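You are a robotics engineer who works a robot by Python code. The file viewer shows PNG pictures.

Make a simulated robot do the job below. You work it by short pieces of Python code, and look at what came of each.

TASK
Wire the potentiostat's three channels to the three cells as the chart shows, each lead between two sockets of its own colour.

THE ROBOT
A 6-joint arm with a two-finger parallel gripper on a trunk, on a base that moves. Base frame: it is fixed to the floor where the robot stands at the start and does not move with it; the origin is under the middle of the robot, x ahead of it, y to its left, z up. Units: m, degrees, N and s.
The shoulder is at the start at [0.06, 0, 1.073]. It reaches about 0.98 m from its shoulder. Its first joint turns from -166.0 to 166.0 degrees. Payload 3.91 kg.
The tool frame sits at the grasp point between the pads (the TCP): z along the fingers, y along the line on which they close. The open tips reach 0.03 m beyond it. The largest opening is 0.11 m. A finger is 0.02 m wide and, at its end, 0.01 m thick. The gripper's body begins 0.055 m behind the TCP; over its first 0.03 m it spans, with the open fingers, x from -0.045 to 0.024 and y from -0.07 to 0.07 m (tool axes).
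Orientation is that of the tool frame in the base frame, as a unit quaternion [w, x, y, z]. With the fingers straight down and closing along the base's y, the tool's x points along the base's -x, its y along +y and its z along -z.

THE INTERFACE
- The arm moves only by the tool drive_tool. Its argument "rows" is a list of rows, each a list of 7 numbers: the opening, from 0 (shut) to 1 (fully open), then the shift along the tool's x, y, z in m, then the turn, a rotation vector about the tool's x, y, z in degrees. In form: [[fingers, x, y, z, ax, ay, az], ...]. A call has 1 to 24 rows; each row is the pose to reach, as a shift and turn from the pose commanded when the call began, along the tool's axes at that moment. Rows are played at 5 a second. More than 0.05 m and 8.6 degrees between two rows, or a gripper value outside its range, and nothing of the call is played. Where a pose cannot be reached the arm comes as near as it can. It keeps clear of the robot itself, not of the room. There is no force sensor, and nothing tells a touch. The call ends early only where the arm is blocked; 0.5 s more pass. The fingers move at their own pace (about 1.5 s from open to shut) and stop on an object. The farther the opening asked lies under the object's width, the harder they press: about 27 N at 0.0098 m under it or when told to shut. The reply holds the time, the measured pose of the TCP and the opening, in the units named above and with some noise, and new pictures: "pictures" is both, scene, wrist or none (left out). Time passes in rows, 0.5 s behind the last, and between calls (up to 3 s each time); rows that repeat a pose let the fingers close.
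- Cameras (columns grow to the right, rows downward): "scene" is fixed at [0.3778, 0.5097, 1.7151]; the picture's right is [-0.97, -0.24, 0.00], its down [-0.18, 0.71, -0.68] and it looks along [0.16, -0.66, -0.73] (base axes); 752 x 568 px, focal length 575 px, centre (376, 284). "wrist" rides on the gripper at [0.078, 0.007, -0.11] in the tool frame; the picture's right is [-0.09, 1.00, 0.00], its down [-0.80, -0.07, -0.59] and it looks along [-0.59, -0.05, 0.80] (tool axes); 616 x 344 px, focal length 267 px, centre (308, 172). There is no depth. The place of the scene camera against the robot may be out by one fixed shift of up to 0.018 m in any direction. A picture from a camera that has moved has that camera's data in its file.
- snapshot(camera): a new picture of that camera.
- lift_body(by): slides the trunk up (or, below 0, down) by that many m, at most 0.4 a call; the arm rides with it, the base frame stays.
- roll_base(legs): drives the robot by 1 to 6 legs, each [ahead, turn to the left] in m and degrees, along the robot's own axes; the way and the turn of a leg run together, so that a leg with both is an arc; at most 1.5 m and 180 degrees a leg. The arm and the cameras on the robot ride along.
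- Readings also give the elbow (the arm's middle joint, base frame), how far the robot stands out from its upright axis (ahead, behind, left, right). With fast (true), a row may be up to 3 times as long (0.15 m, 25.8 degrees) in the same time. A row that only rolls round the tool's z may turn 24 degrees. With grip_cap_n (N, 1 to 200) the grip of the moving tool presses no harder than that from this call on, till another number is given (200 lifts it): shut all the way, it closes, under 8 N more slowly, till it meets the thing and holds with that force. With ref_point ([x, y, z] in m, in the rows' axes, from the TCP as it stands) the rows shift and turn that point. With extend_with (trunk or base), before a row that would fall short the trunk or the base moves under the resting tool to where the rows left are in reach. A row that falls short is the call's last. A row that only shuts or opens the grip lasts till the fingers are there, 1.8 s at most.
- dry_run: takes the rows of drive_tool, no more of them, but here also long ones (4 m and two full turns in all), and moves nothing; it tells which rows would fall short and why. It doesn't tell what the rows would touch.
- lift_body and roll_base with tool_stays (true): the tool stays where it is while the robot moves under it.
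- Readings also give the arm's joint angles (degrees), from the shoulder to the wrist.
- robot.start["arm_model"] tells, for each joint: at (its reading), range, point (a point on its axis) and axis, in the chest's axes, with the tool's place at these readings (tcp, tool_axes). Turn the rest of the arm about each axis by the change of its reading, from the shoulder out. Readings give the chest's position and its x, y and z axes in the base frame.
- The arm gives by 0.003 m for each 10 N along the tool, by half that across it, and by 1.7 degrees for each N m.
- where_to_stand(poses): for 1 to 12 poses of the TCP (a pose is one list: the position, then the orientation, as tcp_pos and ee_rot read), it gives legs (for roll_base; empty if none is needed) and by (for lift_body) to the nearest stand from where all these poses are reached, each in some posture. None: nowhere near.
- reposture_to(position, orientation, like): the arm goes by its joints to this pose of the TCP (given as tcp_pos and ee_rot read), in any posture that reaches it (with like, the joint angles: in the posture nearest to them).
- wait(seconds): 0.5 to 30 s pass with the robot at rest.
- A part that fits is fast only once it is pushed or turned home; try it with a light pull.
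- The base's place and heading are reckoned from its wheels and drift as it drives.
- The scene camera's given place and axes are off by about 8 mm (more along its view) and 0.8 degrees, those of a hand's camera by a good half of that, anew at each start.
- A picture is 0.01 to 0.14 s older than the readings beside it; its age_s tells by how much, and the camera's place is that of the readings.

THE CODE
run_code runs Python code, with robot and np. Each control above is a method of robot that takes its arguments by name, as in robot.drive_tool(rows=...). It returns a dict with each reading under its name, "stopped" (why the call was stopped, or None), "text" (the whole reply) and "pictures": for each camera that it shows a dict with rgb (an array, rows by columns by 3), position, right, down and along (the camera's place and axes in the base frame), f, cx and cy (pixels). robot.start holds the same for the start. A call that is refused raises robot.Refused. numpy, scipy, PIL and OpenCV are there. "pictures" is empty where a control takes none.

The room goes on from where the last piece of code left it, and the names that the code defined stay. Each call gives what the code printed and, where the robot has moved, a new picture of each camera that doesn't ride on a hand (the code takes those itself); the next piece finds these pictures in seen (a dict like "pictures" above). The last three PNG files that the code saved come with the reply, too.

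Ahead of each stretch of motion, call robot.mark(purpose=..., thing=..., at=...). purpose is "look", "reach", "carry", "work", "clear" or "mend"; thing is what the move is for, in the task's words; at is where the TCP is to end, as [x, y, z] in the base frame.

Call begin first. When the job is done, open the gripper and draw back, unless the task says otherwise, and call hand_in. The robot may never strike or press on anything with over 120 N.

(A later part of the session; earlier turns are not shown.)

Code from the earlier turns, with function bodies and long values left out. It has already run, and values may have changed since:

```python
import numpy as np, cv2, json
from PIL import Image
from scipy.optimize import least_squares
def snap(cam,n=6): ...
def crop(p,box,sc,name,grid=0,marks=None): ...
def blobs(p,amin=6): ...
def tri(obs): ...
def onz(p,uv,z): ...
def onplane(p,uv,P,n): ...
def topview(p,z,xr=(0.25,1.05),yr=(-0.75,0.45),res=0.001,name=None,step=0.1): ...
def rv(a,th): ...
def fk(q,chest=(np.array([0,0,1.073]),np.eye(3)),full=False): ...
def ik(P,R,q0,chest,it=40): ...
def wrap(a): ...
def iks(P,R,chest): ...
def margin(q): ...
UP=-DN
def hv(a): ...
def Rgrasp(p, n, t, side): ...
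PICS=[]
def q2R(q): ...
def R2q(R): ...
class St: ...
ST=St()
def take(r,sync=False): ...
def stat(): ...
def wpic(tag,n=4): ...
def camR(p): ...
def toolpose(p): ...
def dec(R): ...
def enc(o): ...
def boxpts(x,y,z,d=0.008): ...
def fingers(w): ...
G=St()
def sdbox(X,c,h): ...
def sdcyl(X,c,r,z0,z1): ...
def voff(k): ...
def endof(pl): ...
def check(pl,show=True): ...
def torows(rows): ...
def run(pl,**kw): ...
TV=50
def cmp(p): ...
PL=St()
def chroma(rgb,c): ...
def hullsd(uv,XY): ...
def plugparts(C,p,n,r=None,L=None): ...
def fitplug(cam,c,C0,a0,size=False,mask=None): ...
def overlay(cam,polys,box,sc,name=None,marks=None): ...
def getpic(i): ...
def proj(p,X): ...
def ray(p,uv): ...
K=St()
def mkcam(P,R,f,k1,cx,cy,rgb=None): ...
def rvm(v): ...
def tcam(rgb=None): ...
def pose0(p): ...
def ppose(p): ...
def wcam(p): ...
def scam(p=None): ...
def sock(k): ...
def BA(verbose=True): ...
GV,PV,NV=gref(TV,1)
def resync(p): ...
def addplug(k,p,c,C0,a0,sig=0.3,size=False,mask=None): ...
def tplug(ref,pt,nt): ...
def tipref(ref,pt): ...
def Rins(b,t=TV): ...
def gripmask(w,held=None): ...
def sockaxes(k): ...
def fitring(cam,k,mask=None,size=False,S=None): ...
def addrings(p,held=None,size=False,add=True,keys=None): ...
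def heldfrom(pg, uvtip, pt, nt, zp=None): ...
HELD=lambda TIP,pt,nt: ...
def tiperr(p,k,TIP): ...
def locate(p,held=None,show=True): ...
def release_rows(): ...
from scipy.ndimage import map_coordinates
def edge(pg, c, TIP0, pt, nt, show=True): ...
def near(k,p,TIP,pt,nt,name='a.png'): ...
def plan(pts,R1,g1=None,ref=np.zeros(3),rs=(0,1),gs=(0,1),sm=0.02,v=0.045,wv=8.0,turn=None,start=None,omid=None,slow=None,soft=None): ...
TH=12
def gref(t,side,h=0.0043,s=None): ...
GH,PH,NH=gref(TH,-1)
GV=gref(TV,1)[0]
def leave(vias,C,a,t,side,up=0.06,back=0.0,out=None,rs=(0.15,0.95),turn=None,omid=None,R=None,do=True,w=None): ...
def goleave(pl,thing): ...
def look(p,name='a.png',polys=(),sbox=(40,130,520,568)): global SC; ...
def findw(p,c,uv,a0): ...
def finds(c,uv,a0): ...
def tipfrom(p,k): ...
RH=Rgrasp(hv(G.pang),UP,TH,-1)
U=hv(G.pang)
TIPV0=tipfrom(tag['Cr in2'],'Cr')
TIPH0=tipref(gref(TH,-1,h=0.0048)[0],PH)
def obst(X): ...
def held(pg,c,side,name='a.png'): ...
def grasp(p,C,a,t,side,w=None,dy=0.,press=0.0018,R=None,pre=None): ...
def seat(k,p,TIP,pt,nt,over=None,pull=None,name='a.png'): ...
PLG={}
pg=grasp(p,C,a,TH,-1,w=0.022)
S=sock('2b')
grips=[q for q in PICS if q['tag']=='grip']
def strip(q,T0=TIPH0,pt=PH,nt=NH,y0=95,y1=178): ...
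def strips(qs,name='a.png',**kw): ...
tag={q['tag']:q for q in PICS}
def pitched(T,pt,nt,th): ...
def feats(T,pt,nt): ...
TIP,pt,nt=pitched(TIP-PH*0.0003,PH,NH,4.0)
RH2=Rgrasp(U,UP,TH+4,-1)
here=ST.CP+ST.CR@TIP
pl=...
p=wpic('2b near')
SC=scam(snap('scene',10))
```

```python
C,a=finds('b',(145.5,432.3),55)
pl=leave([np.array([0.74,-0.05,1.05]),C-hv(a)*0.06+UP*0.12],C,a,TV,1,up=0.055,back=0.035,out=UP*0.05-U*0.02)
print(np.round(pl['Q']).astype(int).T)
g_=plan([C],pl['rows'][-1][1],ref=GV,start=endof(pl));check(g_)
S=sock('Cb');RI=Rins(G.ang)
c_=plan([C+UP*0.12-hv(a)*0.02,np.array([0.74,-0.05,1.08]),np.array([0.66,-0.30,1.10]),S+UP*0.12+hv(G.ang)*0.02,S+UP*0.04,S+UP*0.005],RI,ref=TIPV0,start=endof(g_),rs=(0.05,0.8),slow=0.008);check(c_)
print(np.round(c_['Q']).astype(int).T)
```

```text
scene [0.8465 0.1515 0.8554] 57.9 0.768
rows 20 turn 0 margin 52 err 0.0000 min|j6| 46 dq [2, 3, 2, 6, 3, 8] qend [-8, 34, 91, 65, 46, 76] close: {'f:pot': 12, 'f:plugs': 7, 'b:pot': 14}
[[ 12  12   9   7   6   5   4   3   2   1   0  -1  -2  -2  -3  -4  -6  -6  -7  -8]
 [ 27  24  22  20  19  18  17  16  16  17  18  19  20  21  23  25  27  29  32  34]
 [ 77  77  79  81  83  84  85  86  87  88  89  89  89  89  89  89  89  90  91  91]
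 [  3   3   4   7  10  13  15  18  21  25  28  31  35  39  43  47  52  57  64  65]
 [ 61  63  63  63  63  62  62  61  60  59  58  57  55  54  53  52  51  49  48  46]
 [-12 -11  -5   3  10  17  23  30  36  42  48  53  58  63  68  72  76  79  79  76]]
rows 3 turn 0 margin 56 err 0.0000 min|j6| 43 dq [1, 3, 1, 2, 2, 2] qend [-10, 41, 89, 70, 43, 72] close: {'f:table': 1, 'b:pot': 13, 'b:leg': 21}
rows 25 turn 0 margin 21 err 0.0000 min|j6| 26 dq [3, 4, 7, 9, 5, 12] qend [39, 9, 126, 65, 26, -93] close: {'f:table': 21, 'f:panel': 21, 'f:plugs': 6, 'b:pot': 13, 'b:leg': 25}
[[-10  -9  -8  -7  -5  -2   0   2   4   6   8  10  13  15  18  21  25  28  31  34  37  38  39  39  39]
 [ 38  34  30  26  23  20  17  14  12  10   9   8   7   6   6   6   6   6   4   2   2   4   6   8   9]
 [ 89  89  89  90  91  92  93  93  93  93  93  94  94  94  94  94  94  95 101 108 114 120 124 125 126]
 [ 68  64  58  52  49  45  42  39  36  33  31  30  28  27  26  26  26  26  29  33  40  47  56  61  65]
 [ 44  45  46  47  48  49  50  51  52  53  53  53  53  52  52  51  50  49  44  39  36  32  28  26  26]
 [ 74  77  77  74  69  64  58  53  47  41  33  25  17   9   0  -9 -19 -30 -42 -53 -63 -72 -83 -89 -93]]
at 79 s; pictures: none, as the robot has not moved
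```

```python
p=goleave(pl,'blue lead second plug')
C,a=findw(p,'b',proj(wcam(p),C),a)
SC=scam(snap('scene',4))
overlay(wcam(p),plugparts(C,hv(a),UP),(220,70,400,210),7,'a.png');
```

```text
t 80.8 P [ 0.7377 -0.1899  1.0635] dP mm [-1.  -0.6 -0.2] dR [ 0.03 -0.04  0.04] w 0.0259 q [ 9.1 22.  78.5  4.4 63.9 -5. ] chest z 0.9362 stopped None
t 84.7 P [0.8183 0.1048 0.9343] dP mm [ 1.  -0.2  1.6] dR [-0.07  0.17 -0.28] w 0.0259 q [-7.6 34.1 90.6 65.  46.5 77.1] chest z 0.9362 stopped None
wrist [0.8465 0.1539 0.8554] 54.2 0.848
at 85 s; pictures: scene, a.png
```

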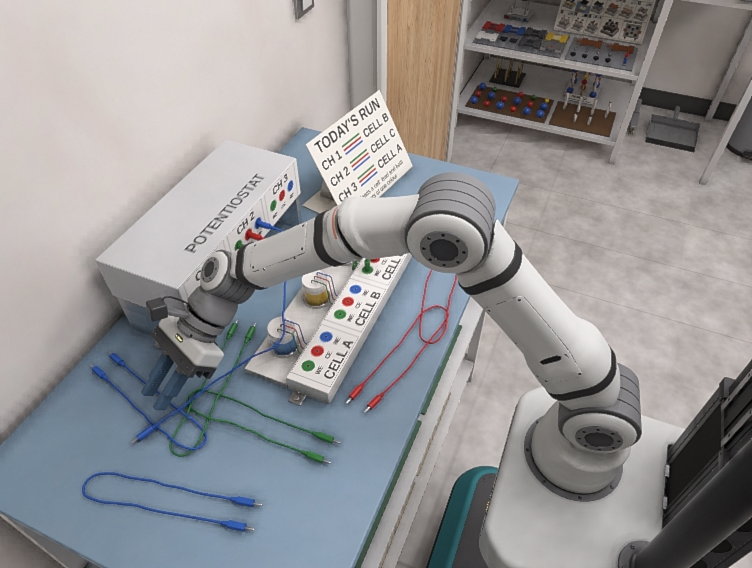

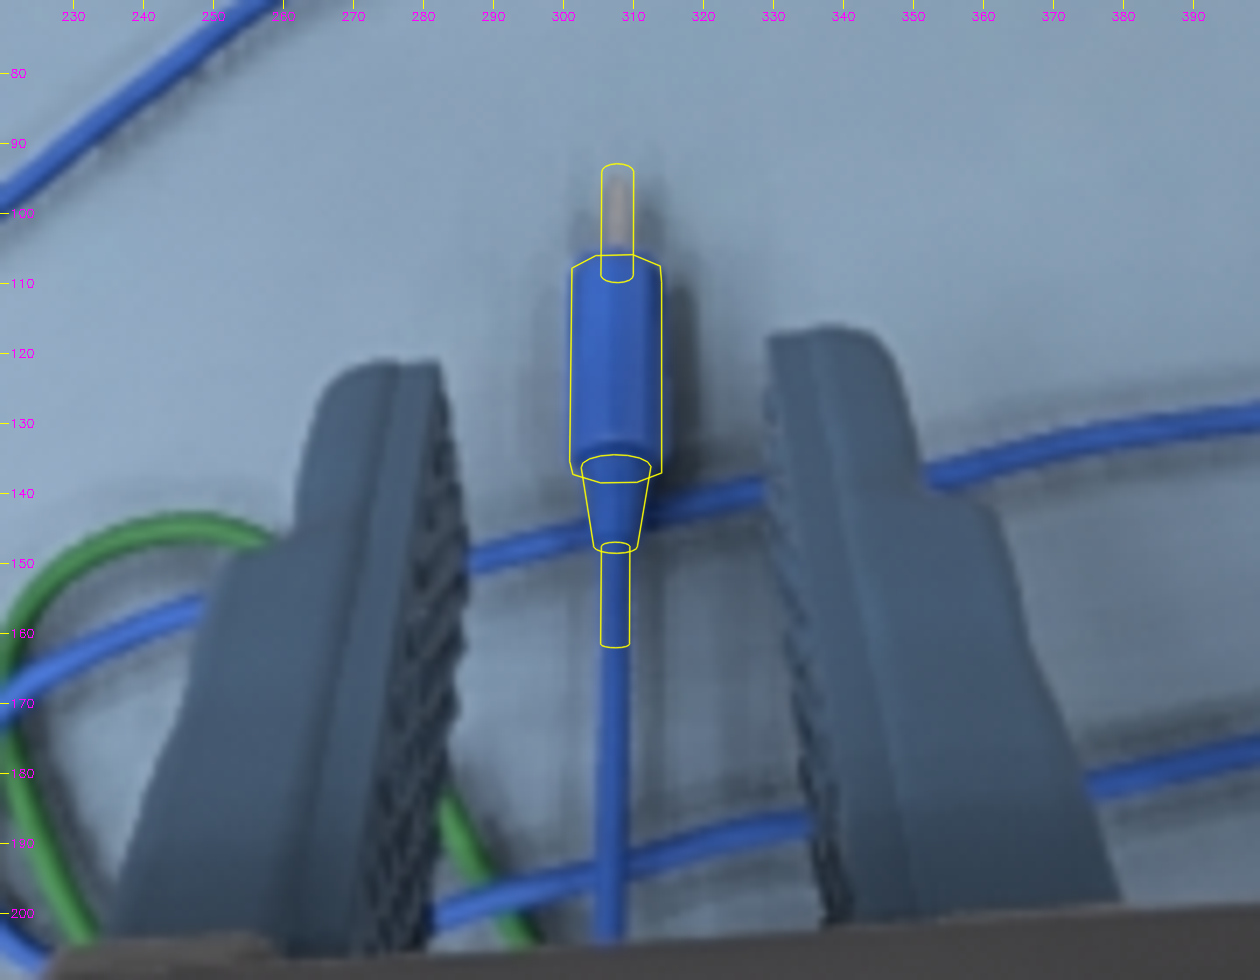

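```python
def fitplug2(cams,c,C0,a0,rear=0.006,th0=2.0):
    # x,y,yaw,pitch + per-camera image shift; front lower edge stays on the table
    def geo(x):
        p0=hv(x[2]);T,pp,nn=pitched(np.array([x[0]/1e3,x[1]/1e3,K.zp])+p0*(PL.L/2+PL.pin),p0,UP,x[3]);return T-pp*(PL.L/2+PL.pin),pp,nn
    x=np.r_[C0[0]*1e3,C0[1]*1e3,a0,th0,np.zeros(2*(len(cams)-1))];ims=[chroma(cm['rgb'],c) for cm,_ in cams]
    for it in range(3):
        D=[];Cc,pp,nn=geo(x)
        for j,((cm,mk),im) in enumerate(zip(cams,ims)):
            yy,xx=np.mgrid[:im.shape[0],:im.shape[1]];XY=np.stack([xx,yy],-1).astype(float);sh=x[4+2*(j-1):4+2*j] if j else 0
            body=plugparts(Cc-pp*0.0,pp,nn)[0];sel=hullsd(proj(cm,body)+sh,XY)<3.0
            if mk is not None: sel&=mk
            u0,u1=proj(cm,np.array([Cc,Cc-pp*(PL.L/2+rear)]))+sh;sel&=((XY-u1)@(u0-u1))>0
            D.append((XY[sel],im[sel]))
        def res(x):
            parts=plugparts(*geo(x))[:3];r=[]
            for j,((cm,_),(pts,v)) in enumerate(zip(cams,D)):
                sh=x[4+2*(j-1):4+2*j] if j else 0
                al=1/(1+np.exp(np.clip(np.min([hullsd(proj(cm,q)+sh,pts) for q in parts],0)/0.5,-30,30)));A=np.stack([al,np.ones_like(al)],1);r.append(A@np.linalg.lstsq(A,v,rcond=None)[0]-v)
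            return np.concatenate(r)
        o=least_squares(res,x,jac='3-point',max_nfev=20);x=o.x
    print('stereo',np.round(x,1));return np.array([x[0]/1e3,x[1]/1e3,K.zp]),x[2],x[3],geo(x)
SC=scam(snap('scene',16))
C,a,th,g3=fitplug2([(wcam(p),gripmask(p['w'])),(SC,None)],'b',C,a,rear=0.0)
Image.fromarray(np.hstack([overlay(wcam(p),plugparts(*g3),(280,85,335,165),10),overlay(SC,plugparts(*g3),(125,410,175,450),20)])).save('a.png')
for uw,us in (((307.8,95),(130.4,443)),((307.3,194),(178,409.3))): print(tri([(wcam(p),uw),(SC,us)]))
```

```text
stereo [845.9 152.8  54.6   8.5   0.6  -0.4]
(array([0.8608, 0.1741, 0.8559]), [array([-0.3288,  0.5722]), array([-0.3745, -0.033 ])])
(array([0.8109, 0.1034, 0.8617]), [array([ 0.2092, -0.7095]), array([ 0.3576, -0.1045])])
at 85 s; pictures: a.png
```

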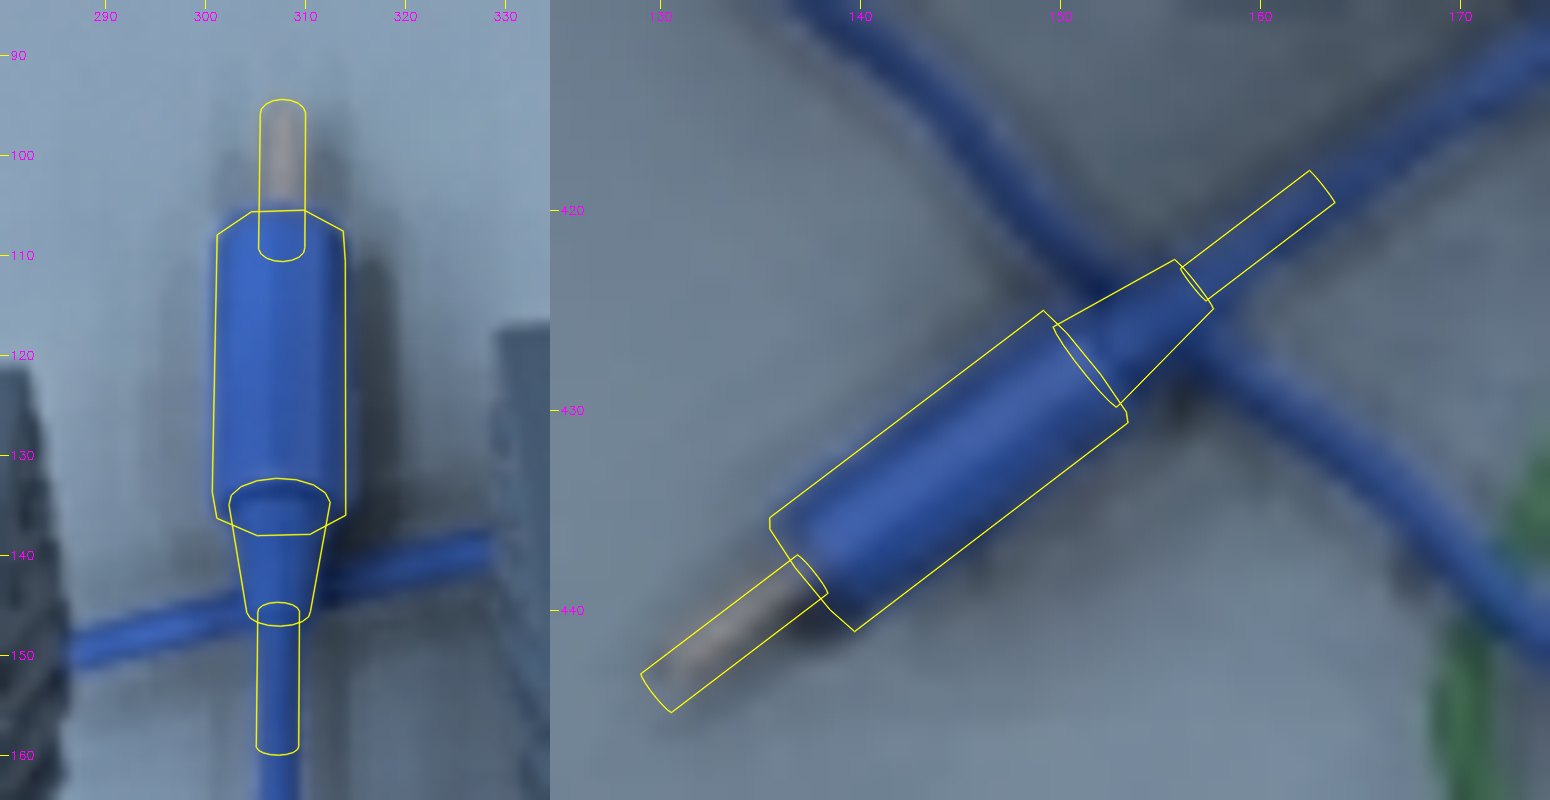

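```python
pg=grasp(p,C+hv(a)*0.0003,54.4,TV,1)
TIP=held(pg,'b',1)
strips([PICS[4],tag['Cr near'],grips[0],tag['Cg near'],pg],'b.png',T0=TIPV0,pt=PV,nt=NV,y0=95,y1=185)
for th in (0,4,8,12): print(th,feats(*pitched(TIP,PV,NV,th)))
```

```text
rows 3 turn 0 margin 56 err 0.0000 min|j6| 40 dq [2, 2, 0, 3, 4, 1] qend [-11, 38, 90, 71, 40, 75] close: {'f:table': 18, 'b:pot': 16}
rows 3 turn 0 margin 56 err 0.0000 min|j6| 39 dq [0, 1, 0, 1, 0, 2] qend [-11, 40, 91, 73, 39, 71] close: {'f:table': -2, 'b:pot': 23}
t 86.9 P [0.8339 0.1366 0.8766] dP mm [0.  0.5 1.3] dR [ 0.23 -0.13 -0.12] w 0.0102 q [-11.2  39.6  91.   73.7  39.3  71.2] chest z 0.9362 stopped None
corner height over table mm 0.3
axial shift mm 2.4 w 0.0102
0 [171.6764 154.0575 114.7264  97.7683]
4 [169.6942 151.893  113.6233  98.0129]
8 [167.3917 149.5229 112.5654  98.3704]
12 [164.7711 146.9574 111.5584  98.8372]
at 87 s; pictures: scene, a.png, b.png
```

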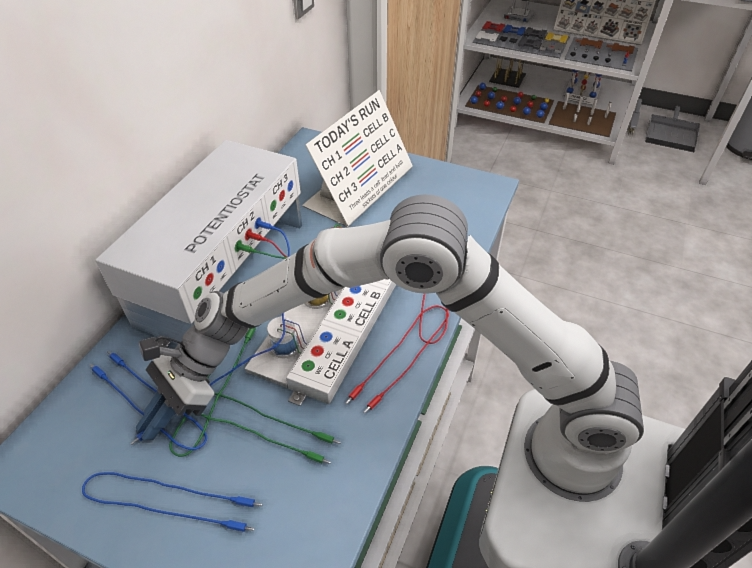

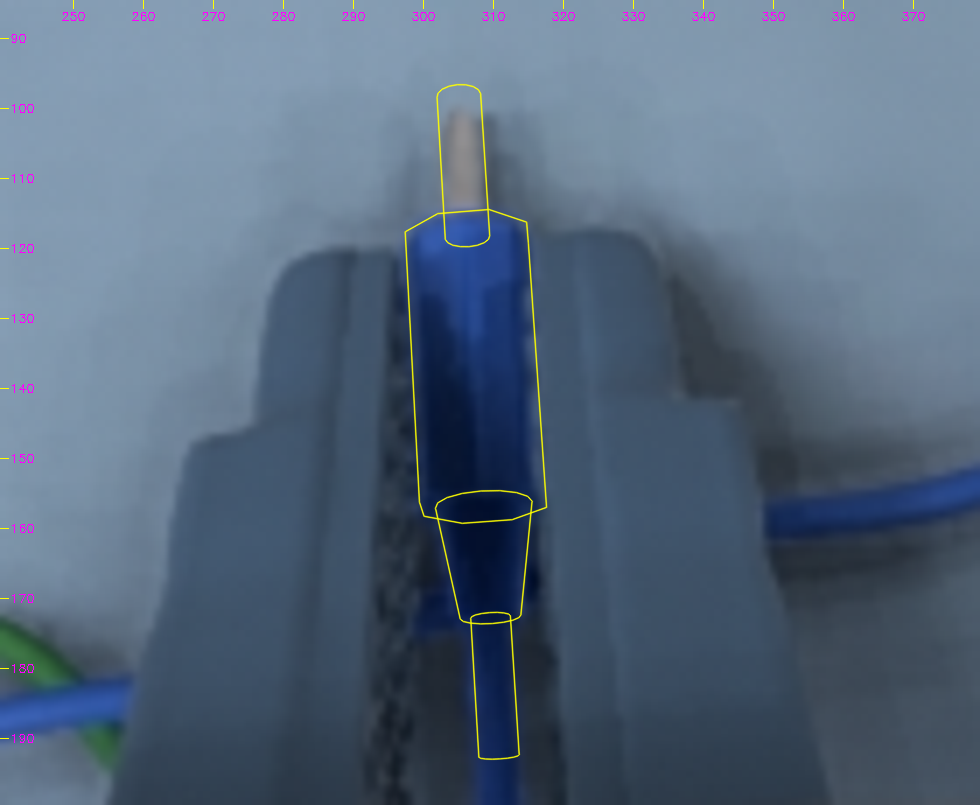

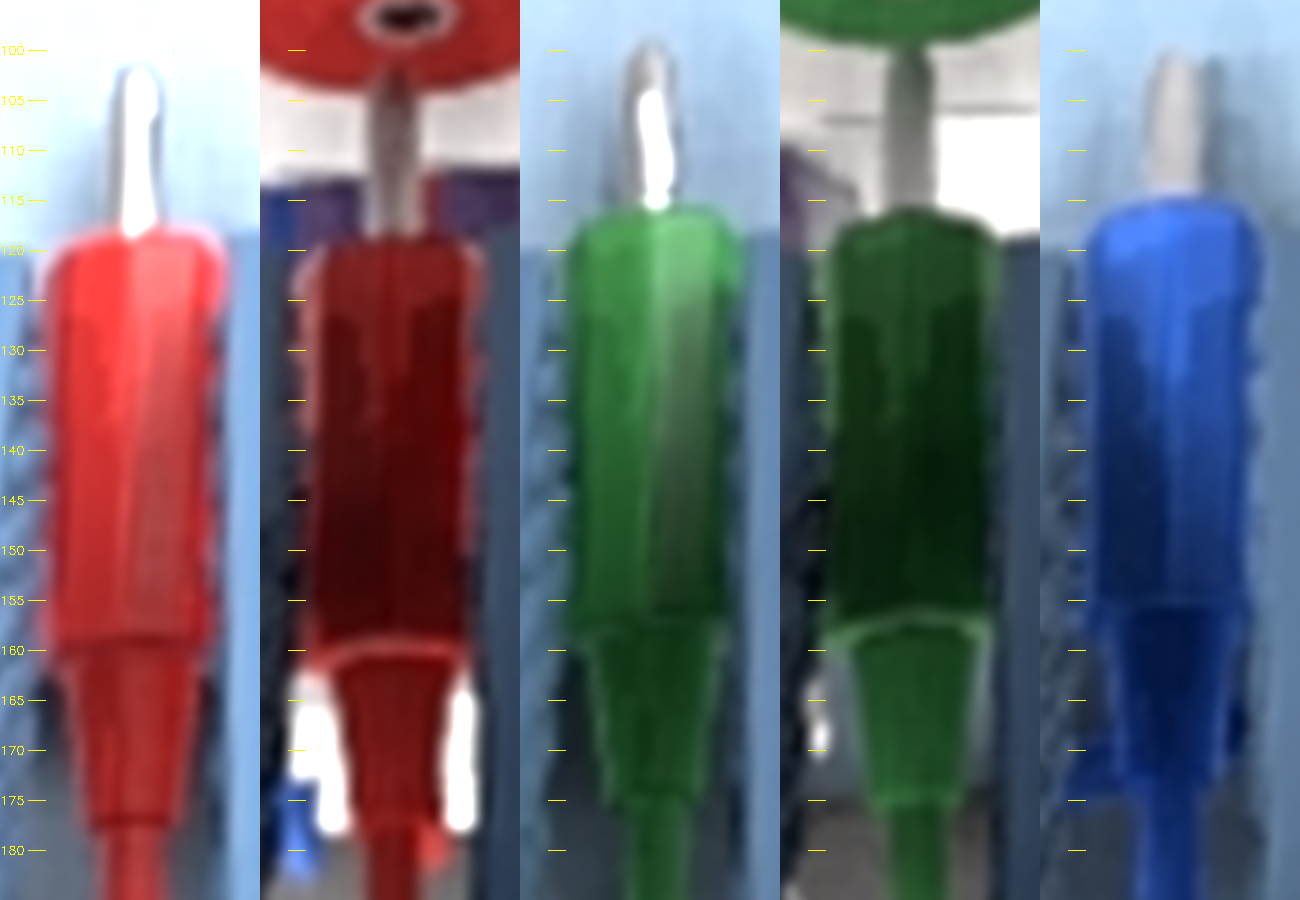

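```python
TIP,pt,nt=pitched(TIP-PV*0.00095,PV,NV,5.5)
S=sock('Cb');RI=Rins(G.ang,TV+5.5);print(RI@pt);here=ST.CP+ST.CR@TIP
pl=plan([here+UP*0.12-hv(a)*0.03,np.array([0.745,-0.05,1.08]),np.array([0.67,-0.32,1.11]),S+UP*0.13+hv(G.ang)*0.02,S+UP*0.045,S+UP*0.005],RI,ref=TIP,rs=(0.05,0.8),slow=0.009,v=0.048,wv=8.3);check(pl)
robot.mark(purpose='carry',thing='blue lead plug to cell C blue socket',at=(S-UP*0.014-RI@TIP).tolist())
run(pl);p=wpic('Cb near');near('Cb',p,TIP,pt,nt);strips([pg,p],'b.png',T0=TIPV0,pt=PV,nt=NV,y0=85,y1=185)
```

```text
[-0.  0. -1.]
rows 24 turn 0 margin 25 err 0.0000 min|j6| 27 dq [3, 4, 9, 8, 6, 11] qend [37, 9, 122, 47, 27, -74] close: {'f:table': 21, 'f:panel': 24, 'f:plugs': 19, 'b:pot': 23}
t 92.1 P [ 0.5473 -0.3238  0.9391] dP mm [ 0.  -0.1 -0.7] dR [-0.02  0.14 -0.2 ] w 0.0101 q [ 36.9   8.9 122.4  46.   27.  -73.1] chest z 0.9362 stopped None
Cb near d [-0.1 -0.3 -0.1  0.6 -0.4 -1.2] {'1g': [-0.0, 0.1], '1r': [-0.0, -0.0], 'Br': [-0.0, 0.0], 'Bb': [0.1, -0.0], 'Cb': [0.0, 0.0]}
tip-socket mm: along row 0.16, across -0.40, off face 4.10
at 92 s; pictures: scene, a.png, b.png
```

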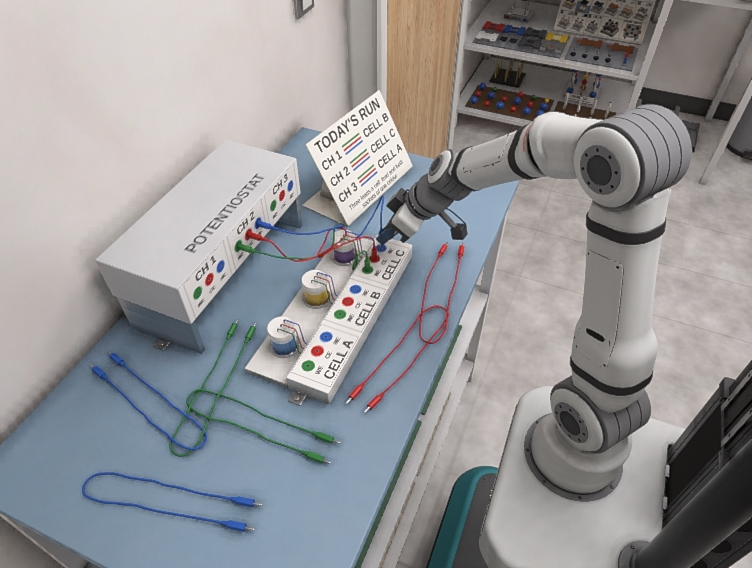

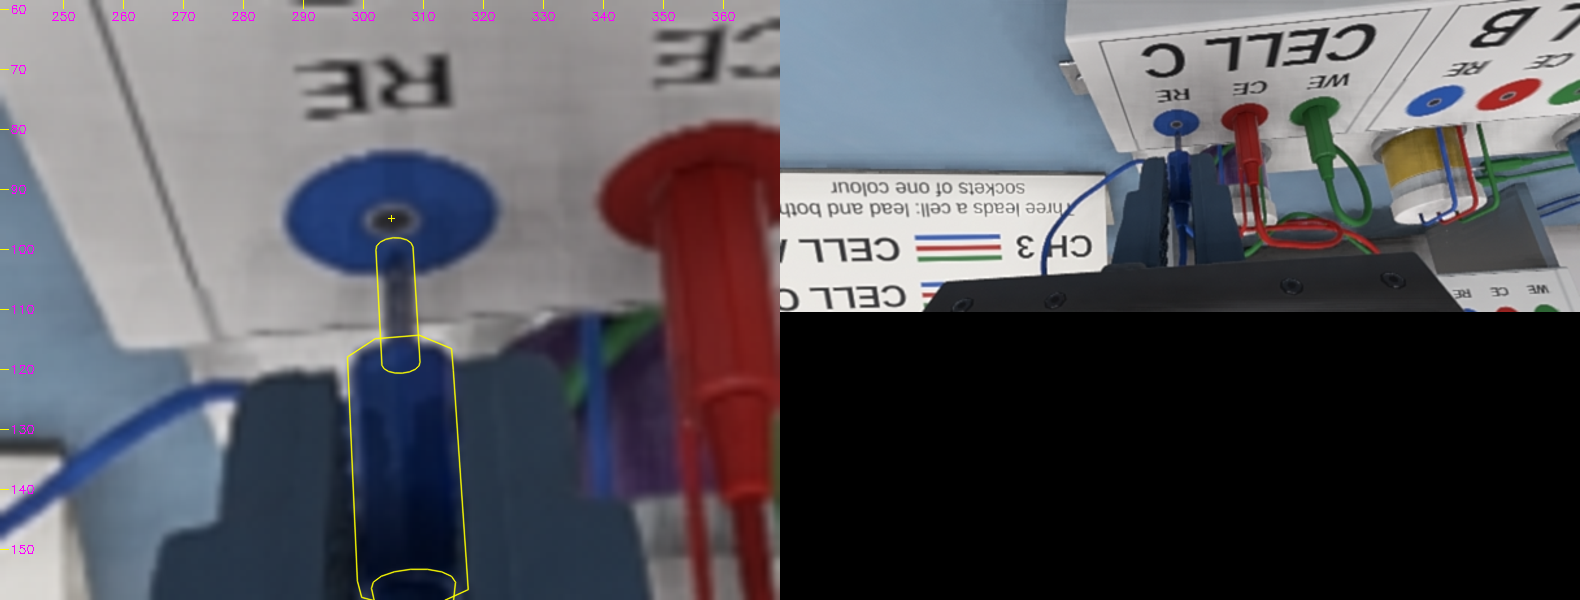

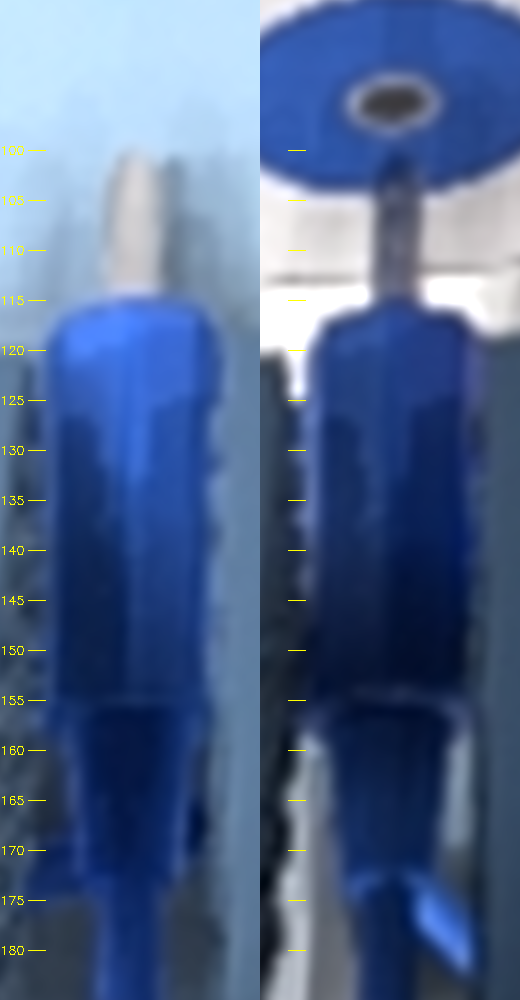

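```python
ok=seat('Cb',p,TIP,pt,nt)
C,a=PLG['B1a']
pl=leave([np.array([0.55,-0.05,1.03]),C-hv(a)*0.03+UP*0.12+np.array([0,-0.04,0])],C,a,TV,1,up=0.055,back=0.02)
print(np.round(pl['Q']).astype(int).T)
g_=plan([C],pl['rows'][-1][1],ref=GV,start=endof(pl));check(g_);
```

```text
t 94.1 P [ 0.5477 -0.3237  0.9218] dP mm [ 0.3 -0.   5.4] dR [-0.42 -0.18 -0.56] w 0.0101 q [ 36.8  10.6 123.9  51.5  24.4 -79. ] chest z 0.9362 stopped None
tip-socket mm: along row -0.15, across -0.02, off face -14.16
t 94.8 P [ 0.548  -0.3238  0.9218] dP mm [ 0.6 -0.1 -0.6] dR [-0.28  0.17 -0.52] w 0.0101 q [ 36.8  10.5 123.7  50.2  24.8 -77.7] chest z 0.936 stopped None
tip-socket mm: along row -0.03, across -0.09, off face -14.22
SEATED
rows 17 turn 0 margin -12 err 0.0000 min|j6| 27 dq [9, 10, 13, 14, 10, 18] qend [-28, 59, 44, 16, 125, 21] close: {'f:panel': 24, 'f:plugs': 6}
[[ 38  39  37  30  22  13   5  -2  -8 -13 -16 -19 -21 -24 -26 -27 -28]
 [  8   4  -2  -6  -8  -8  -6  -3   3  10  18  27  35  44  54  58  59]
 [124 124 126 126 124 121 116 111 104  97  89  79  69  56  44  42  44]
 [ 47  43  38  24  11   2  -3  -4  -4  -3  -1   2   5   9  13  16  16]
 [ 27  31  33  35  41  49  58  69  78  86  94 102 110 119 127 127 125]
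 [-76 -71 -64 -46 -29 -16  -6   0   5   7   9  11  13  15  19  20  21]]
rows 3 turn 0 margin -7 err 0.0000 min|j6| 115 dq [0, 1, 6, 1, 5, 1] qend [-29, 57, 56, 15, 115, 18] close: {'f:table': 1}
at 95 s; pictures: scene, a.png
```

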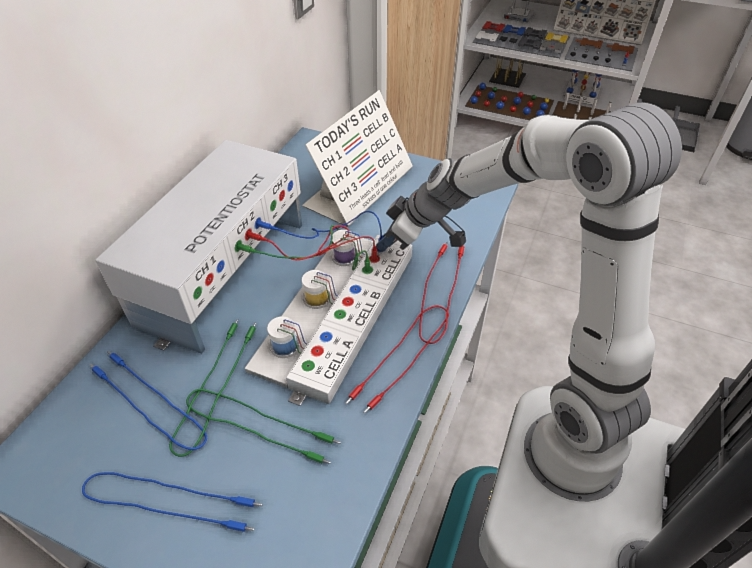

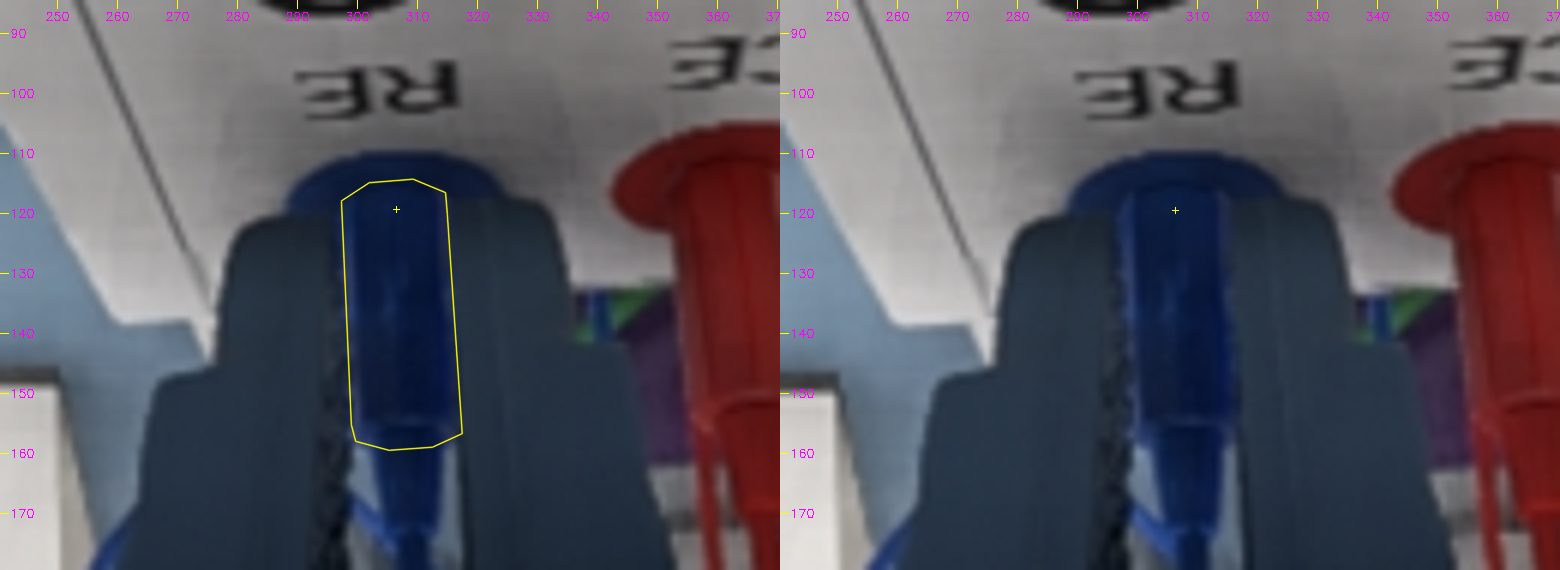

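```python
Sx=snap('scene',30);SC=scam(Sx)
a_=crop(SC,(408,295,460,355),16,None,10);b_=crop(PICS[0],(445,115,525,165),10,None,10)
b_=np.pad(b_,((0,a_.shape[0]-b_.shape[0]),(0,0),(0,0)))
Image.fromarray(np.hstack([a_,b_])).save('a.png')
C,a=PLG['B1a']
pl=leave([np.array([0.55,-0.05,1.03]),C+UP*0.12+np.array([-0.01,-0.04,0])],C,a,TH,-1,up=0.055,rs=(0.12,0.97))
print(np.round(pl['Q']).astype(int).T)
g_=plan([C],pl['rows'][-1][1],ref=GH,start=endof(pl));check(g_);
```

```text
rows 29 turn 1 margin 12 err 0.0000 min|j6| 27 dq [4, 5, 4, 7, 4, 7] qend [-32, 31, 83, 4, 77, -160] close: {'f:panel': 24, 'f:plugs': 6}
[[  38   39   38   34   30   25   21   17   13   10    6    3   -1   -4   -7   -9  -12  -14  -16  -18  -20  -22  -24  -26  -27  -29  -30  -32  -32]
 [   8    4   -1   -4   -6   -8   -9  -10  -10  -10  -10  -10   -9   -8   -7   -5   -2    0    2    5    7   10   13   16   19   22   26   29   31]
 [ 124  124  125  126  126  126  126  125  124  123  122  120  119  117  115  114  112  110  108  106  103  101   98   94   91   87   85   83   83]
 [  48   43   37   30   24   18   14    9    6    3    1   -1   -2   -3   -3   -4   -4   -4   -3   -3   -2   -2   -1    0    1    2    3    4    4]
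 [  27   31   34   34   35   37   39   41   44   46   49   52   55   57   59   61   63   64   66   68   69   71   73   75   77   79   79   78   77]
 [ -76  -71  -67  -65  -63  -62  -62  -63  -64  -66  -69  -72  -76  -80  -84  -89  -94 -100 -105 -111 -117 -123 -129 -135 -141 -147 -154 -160 -160]]
rows 3 turn 0 margin 11 err 0.0000 min|j6| 70 dq [0, 2, 2, 0, 3, 0] qend [-32, 34, 87, 5, 70, -161] close: {'f:table': 1}
at 95 s; pictures: a.png
```

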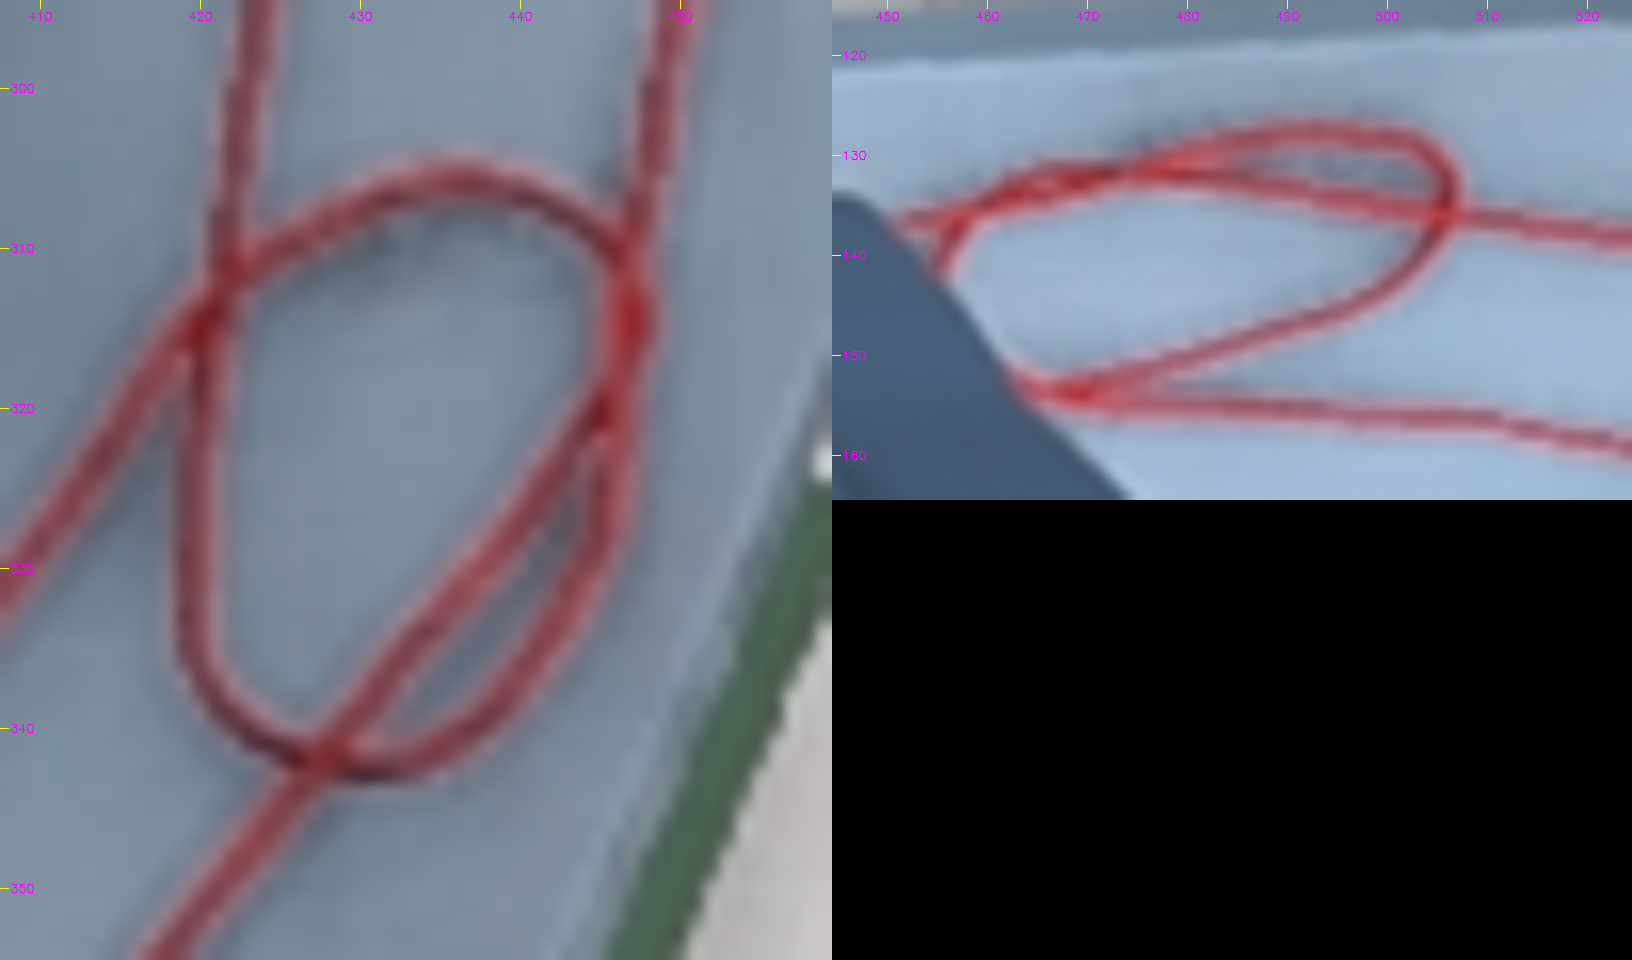

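```python
def goleave(pl,thing):
    n0=max(3,len(pl['rows'])-24)
    robot.mark(purpose='clear',thing=ST.thing,at=pl['rows'][n0-1][0].tolist())
    run(release_rows()+pl['rows'][:n0]);ST.thing=thing
    robot.mark(purpose='reach',thing=thing,at=pl['end'].tolist())
    run(pl['rows'][n0:]);return wpic('pre '+thing)
p=goleave(pl,'blue lead plug')
C,a=findw(p,'b',proj(wcam(p),C),a)
overlay(wcam(p),plugparts(C,hv(a),UP),(0,0,616,220),2.3,'a.png');
```

```text
t 96.9 P [ 0.5187 -0.2404  1.01  ] dP mm [1.6 1.1 1.2] dR [-0.04  0.06 -0.13] w 0.0262 q [ 29.2  -6.1 125.8  23.4  35.4 -62.2] chest z 0.9362 stopped None
t 102.1 P [0.6552 0.2212 0.9385] dP mm [0.8 0.3 1.1] dR [-0.13 -0.06  0.05] w 0.0262 q [ -32.5   31.4   82.9    4.3   77.  -159.8] chest z 0.9362 stopped None
wrist [0.6473 0.2212 0.8554] 182.1 0.945
at 102 s; pictures: scene, a.png
```

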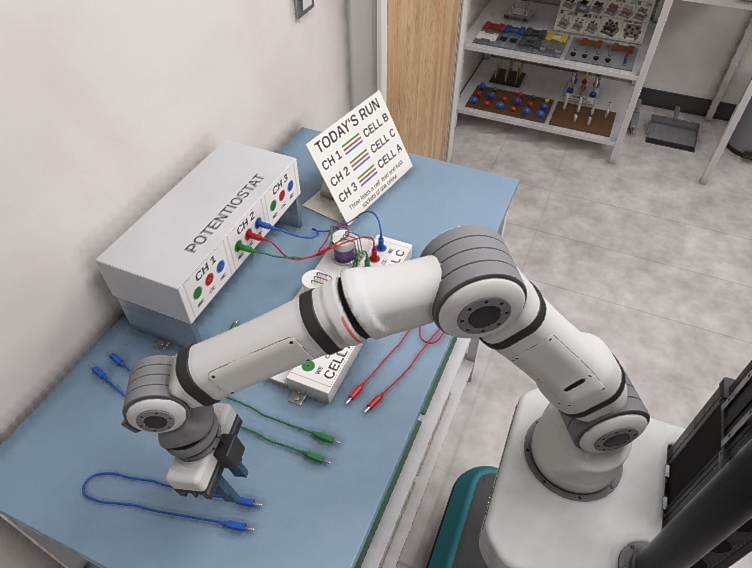

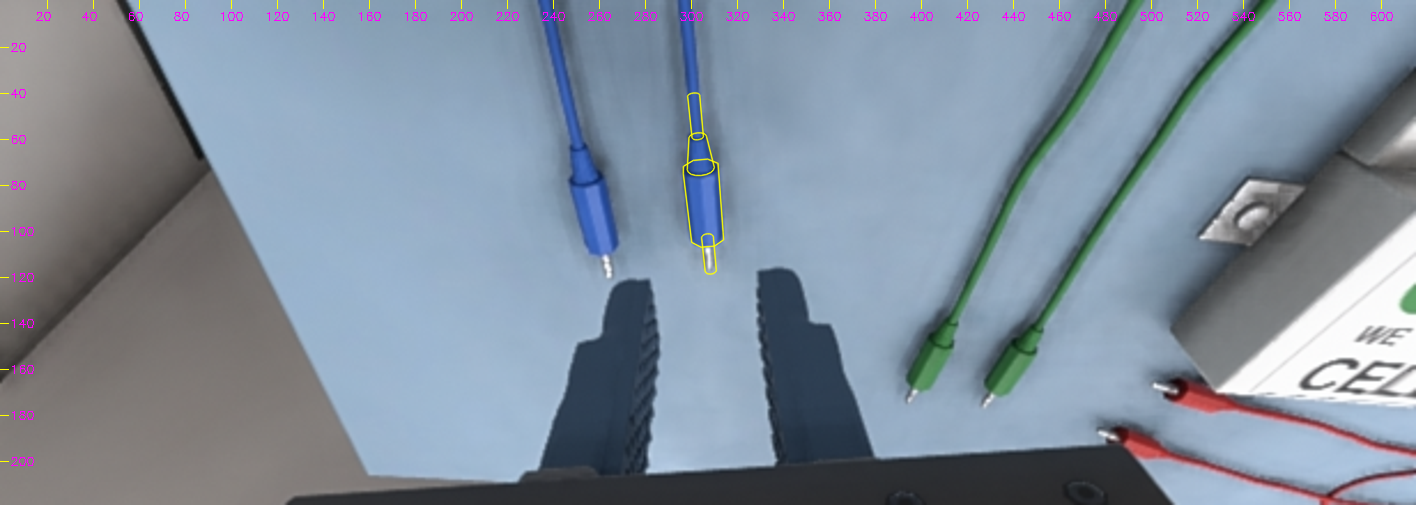

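```python
pg=grasp(p,C,a,TH,-1)
TIP=held(pg,'b',-1);strips([grips[1],grips[2],pg],'b.png')
S=sock('1b');here=ST.CP+ST.CR@TIP
pl=plan([here+UP*0.13+np.array([0.06,-0.01,0]),np.array([0.76,0.10,1.04]),S-U*0.06+UP*0.04+hv(80)*0.02,S-U*0.03+UP*0.002,S-U*0.005],RH,ref=TIP,rs=(0.1,0.88),sm=0.015,slow=0.008,wv=8.5);check(pl);
```

```text
rows 3 turn 0 margin 12 err 0.0000 min|j6| 72 dq [0, 1, 1, 0, 2, 0] qend [-32, 33, 86, 5, 72, -160] close: {'f:table': 19}
rows 3 turn 0 margin 11 err 0.0000 min|j6| 69 dq [0, 1, 1, 0, 1, 0] qend [-32, 34, 87, 5, 69, -161] close: {'f:table': -1}
t 104.2 P [0.655  0.2207 0.8825] dP mm [ 1.7 -0.1  2.1] dR [-0.14 -0.06 -0.09] w 0.0099 q [ -32.5   34.5   87.1    4.5   69.7 -160.3] chest z 0.9362 stopped None
corner height over table mm 0.1
axial shift mm 1.6 w 0.0099
rows 28 turn -1 margin 11 err 0.0000 min|j6| 61 dq [2, 3, 6, 1, 6, 8] qend [0, 27, 80, 0, 62, 1] close: {'f:table': 19, 'f:pot': 24}
at 104 s; pictures: scene, a.png, b.png
```

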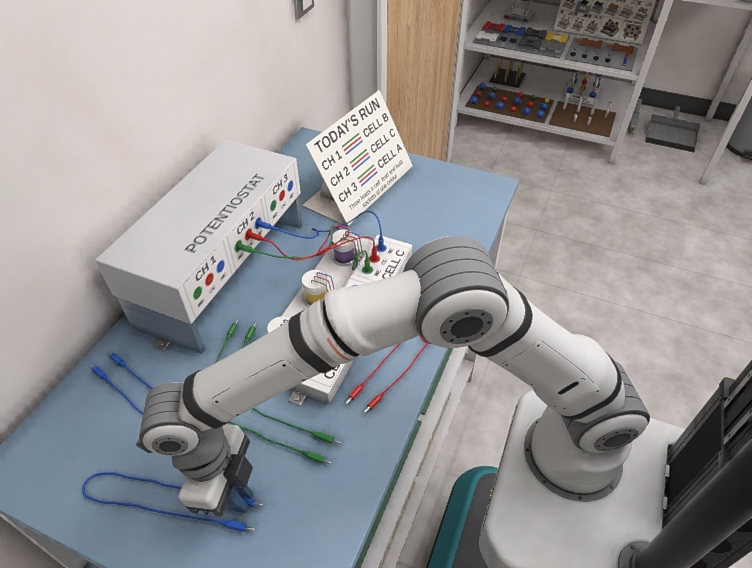

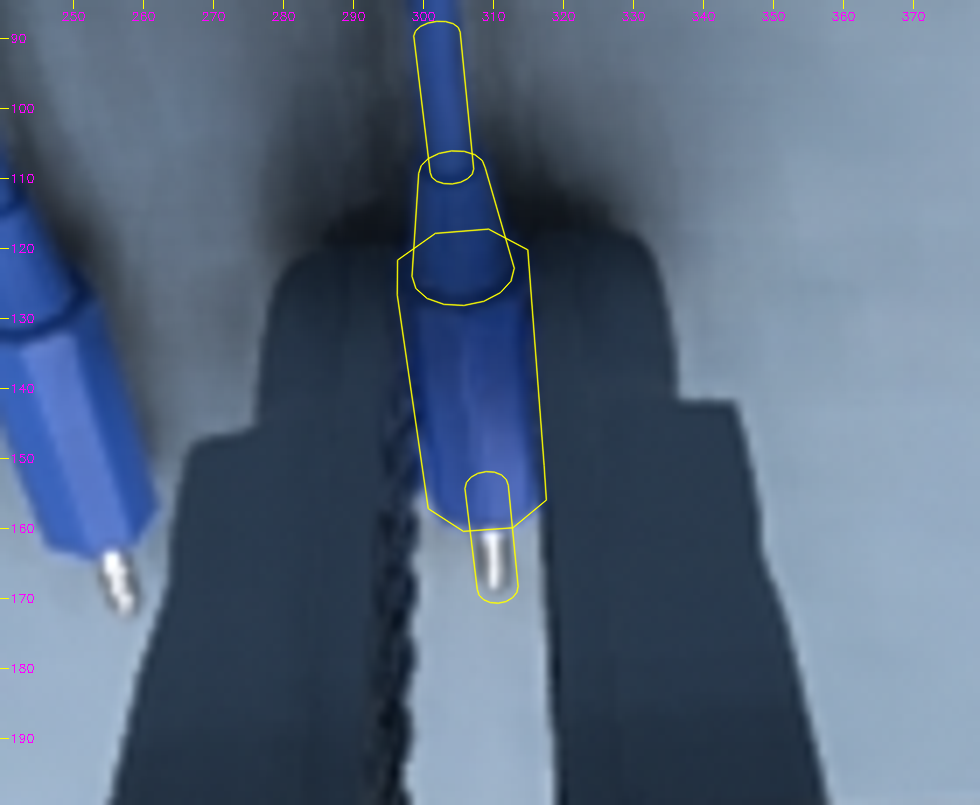

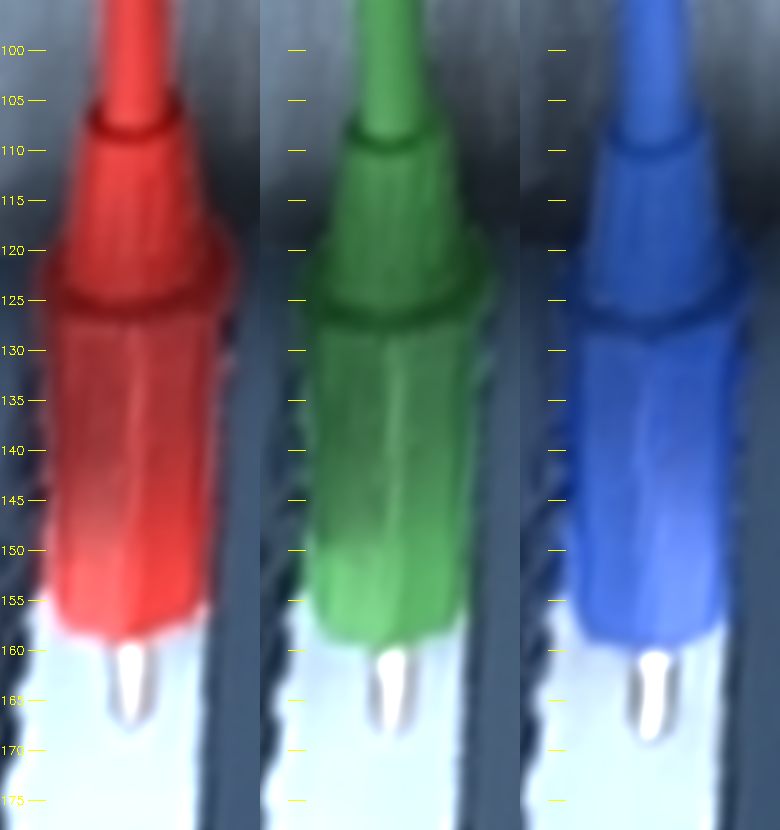

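```python
robot.mark(purpose='carry',thing='blue lead plug to channel 1 blue socket',at=(S+U*0.014-RH@TIP).tolist())
run(pl);p=wpic('1b near');near('1b',p,TIP,PH,NH);strips([pg,p],'b.png')
```

```text
t 110.7 P [ 0.7674 -0.108   1.0126] dP mm [0.3 0.9 1.4] dR [ 0.02 -0.1  -0.07] w 0.0099 q [-0.3 26.5 79.2 -0.3 62.2  1.5] chest z 0.9362 stopped None
1b near d [-0.3  0.1  0.4 -0.6  0.1  0.7] {'1g': [0.0, -0.0], '3g': [-0.1, 0.0], '3r': [0.1, 0.0]}
tip-socket mm: along row 0.82, across 1.73, off face 4.86
at 111 s; pictures: scene, a.png, b.png
```

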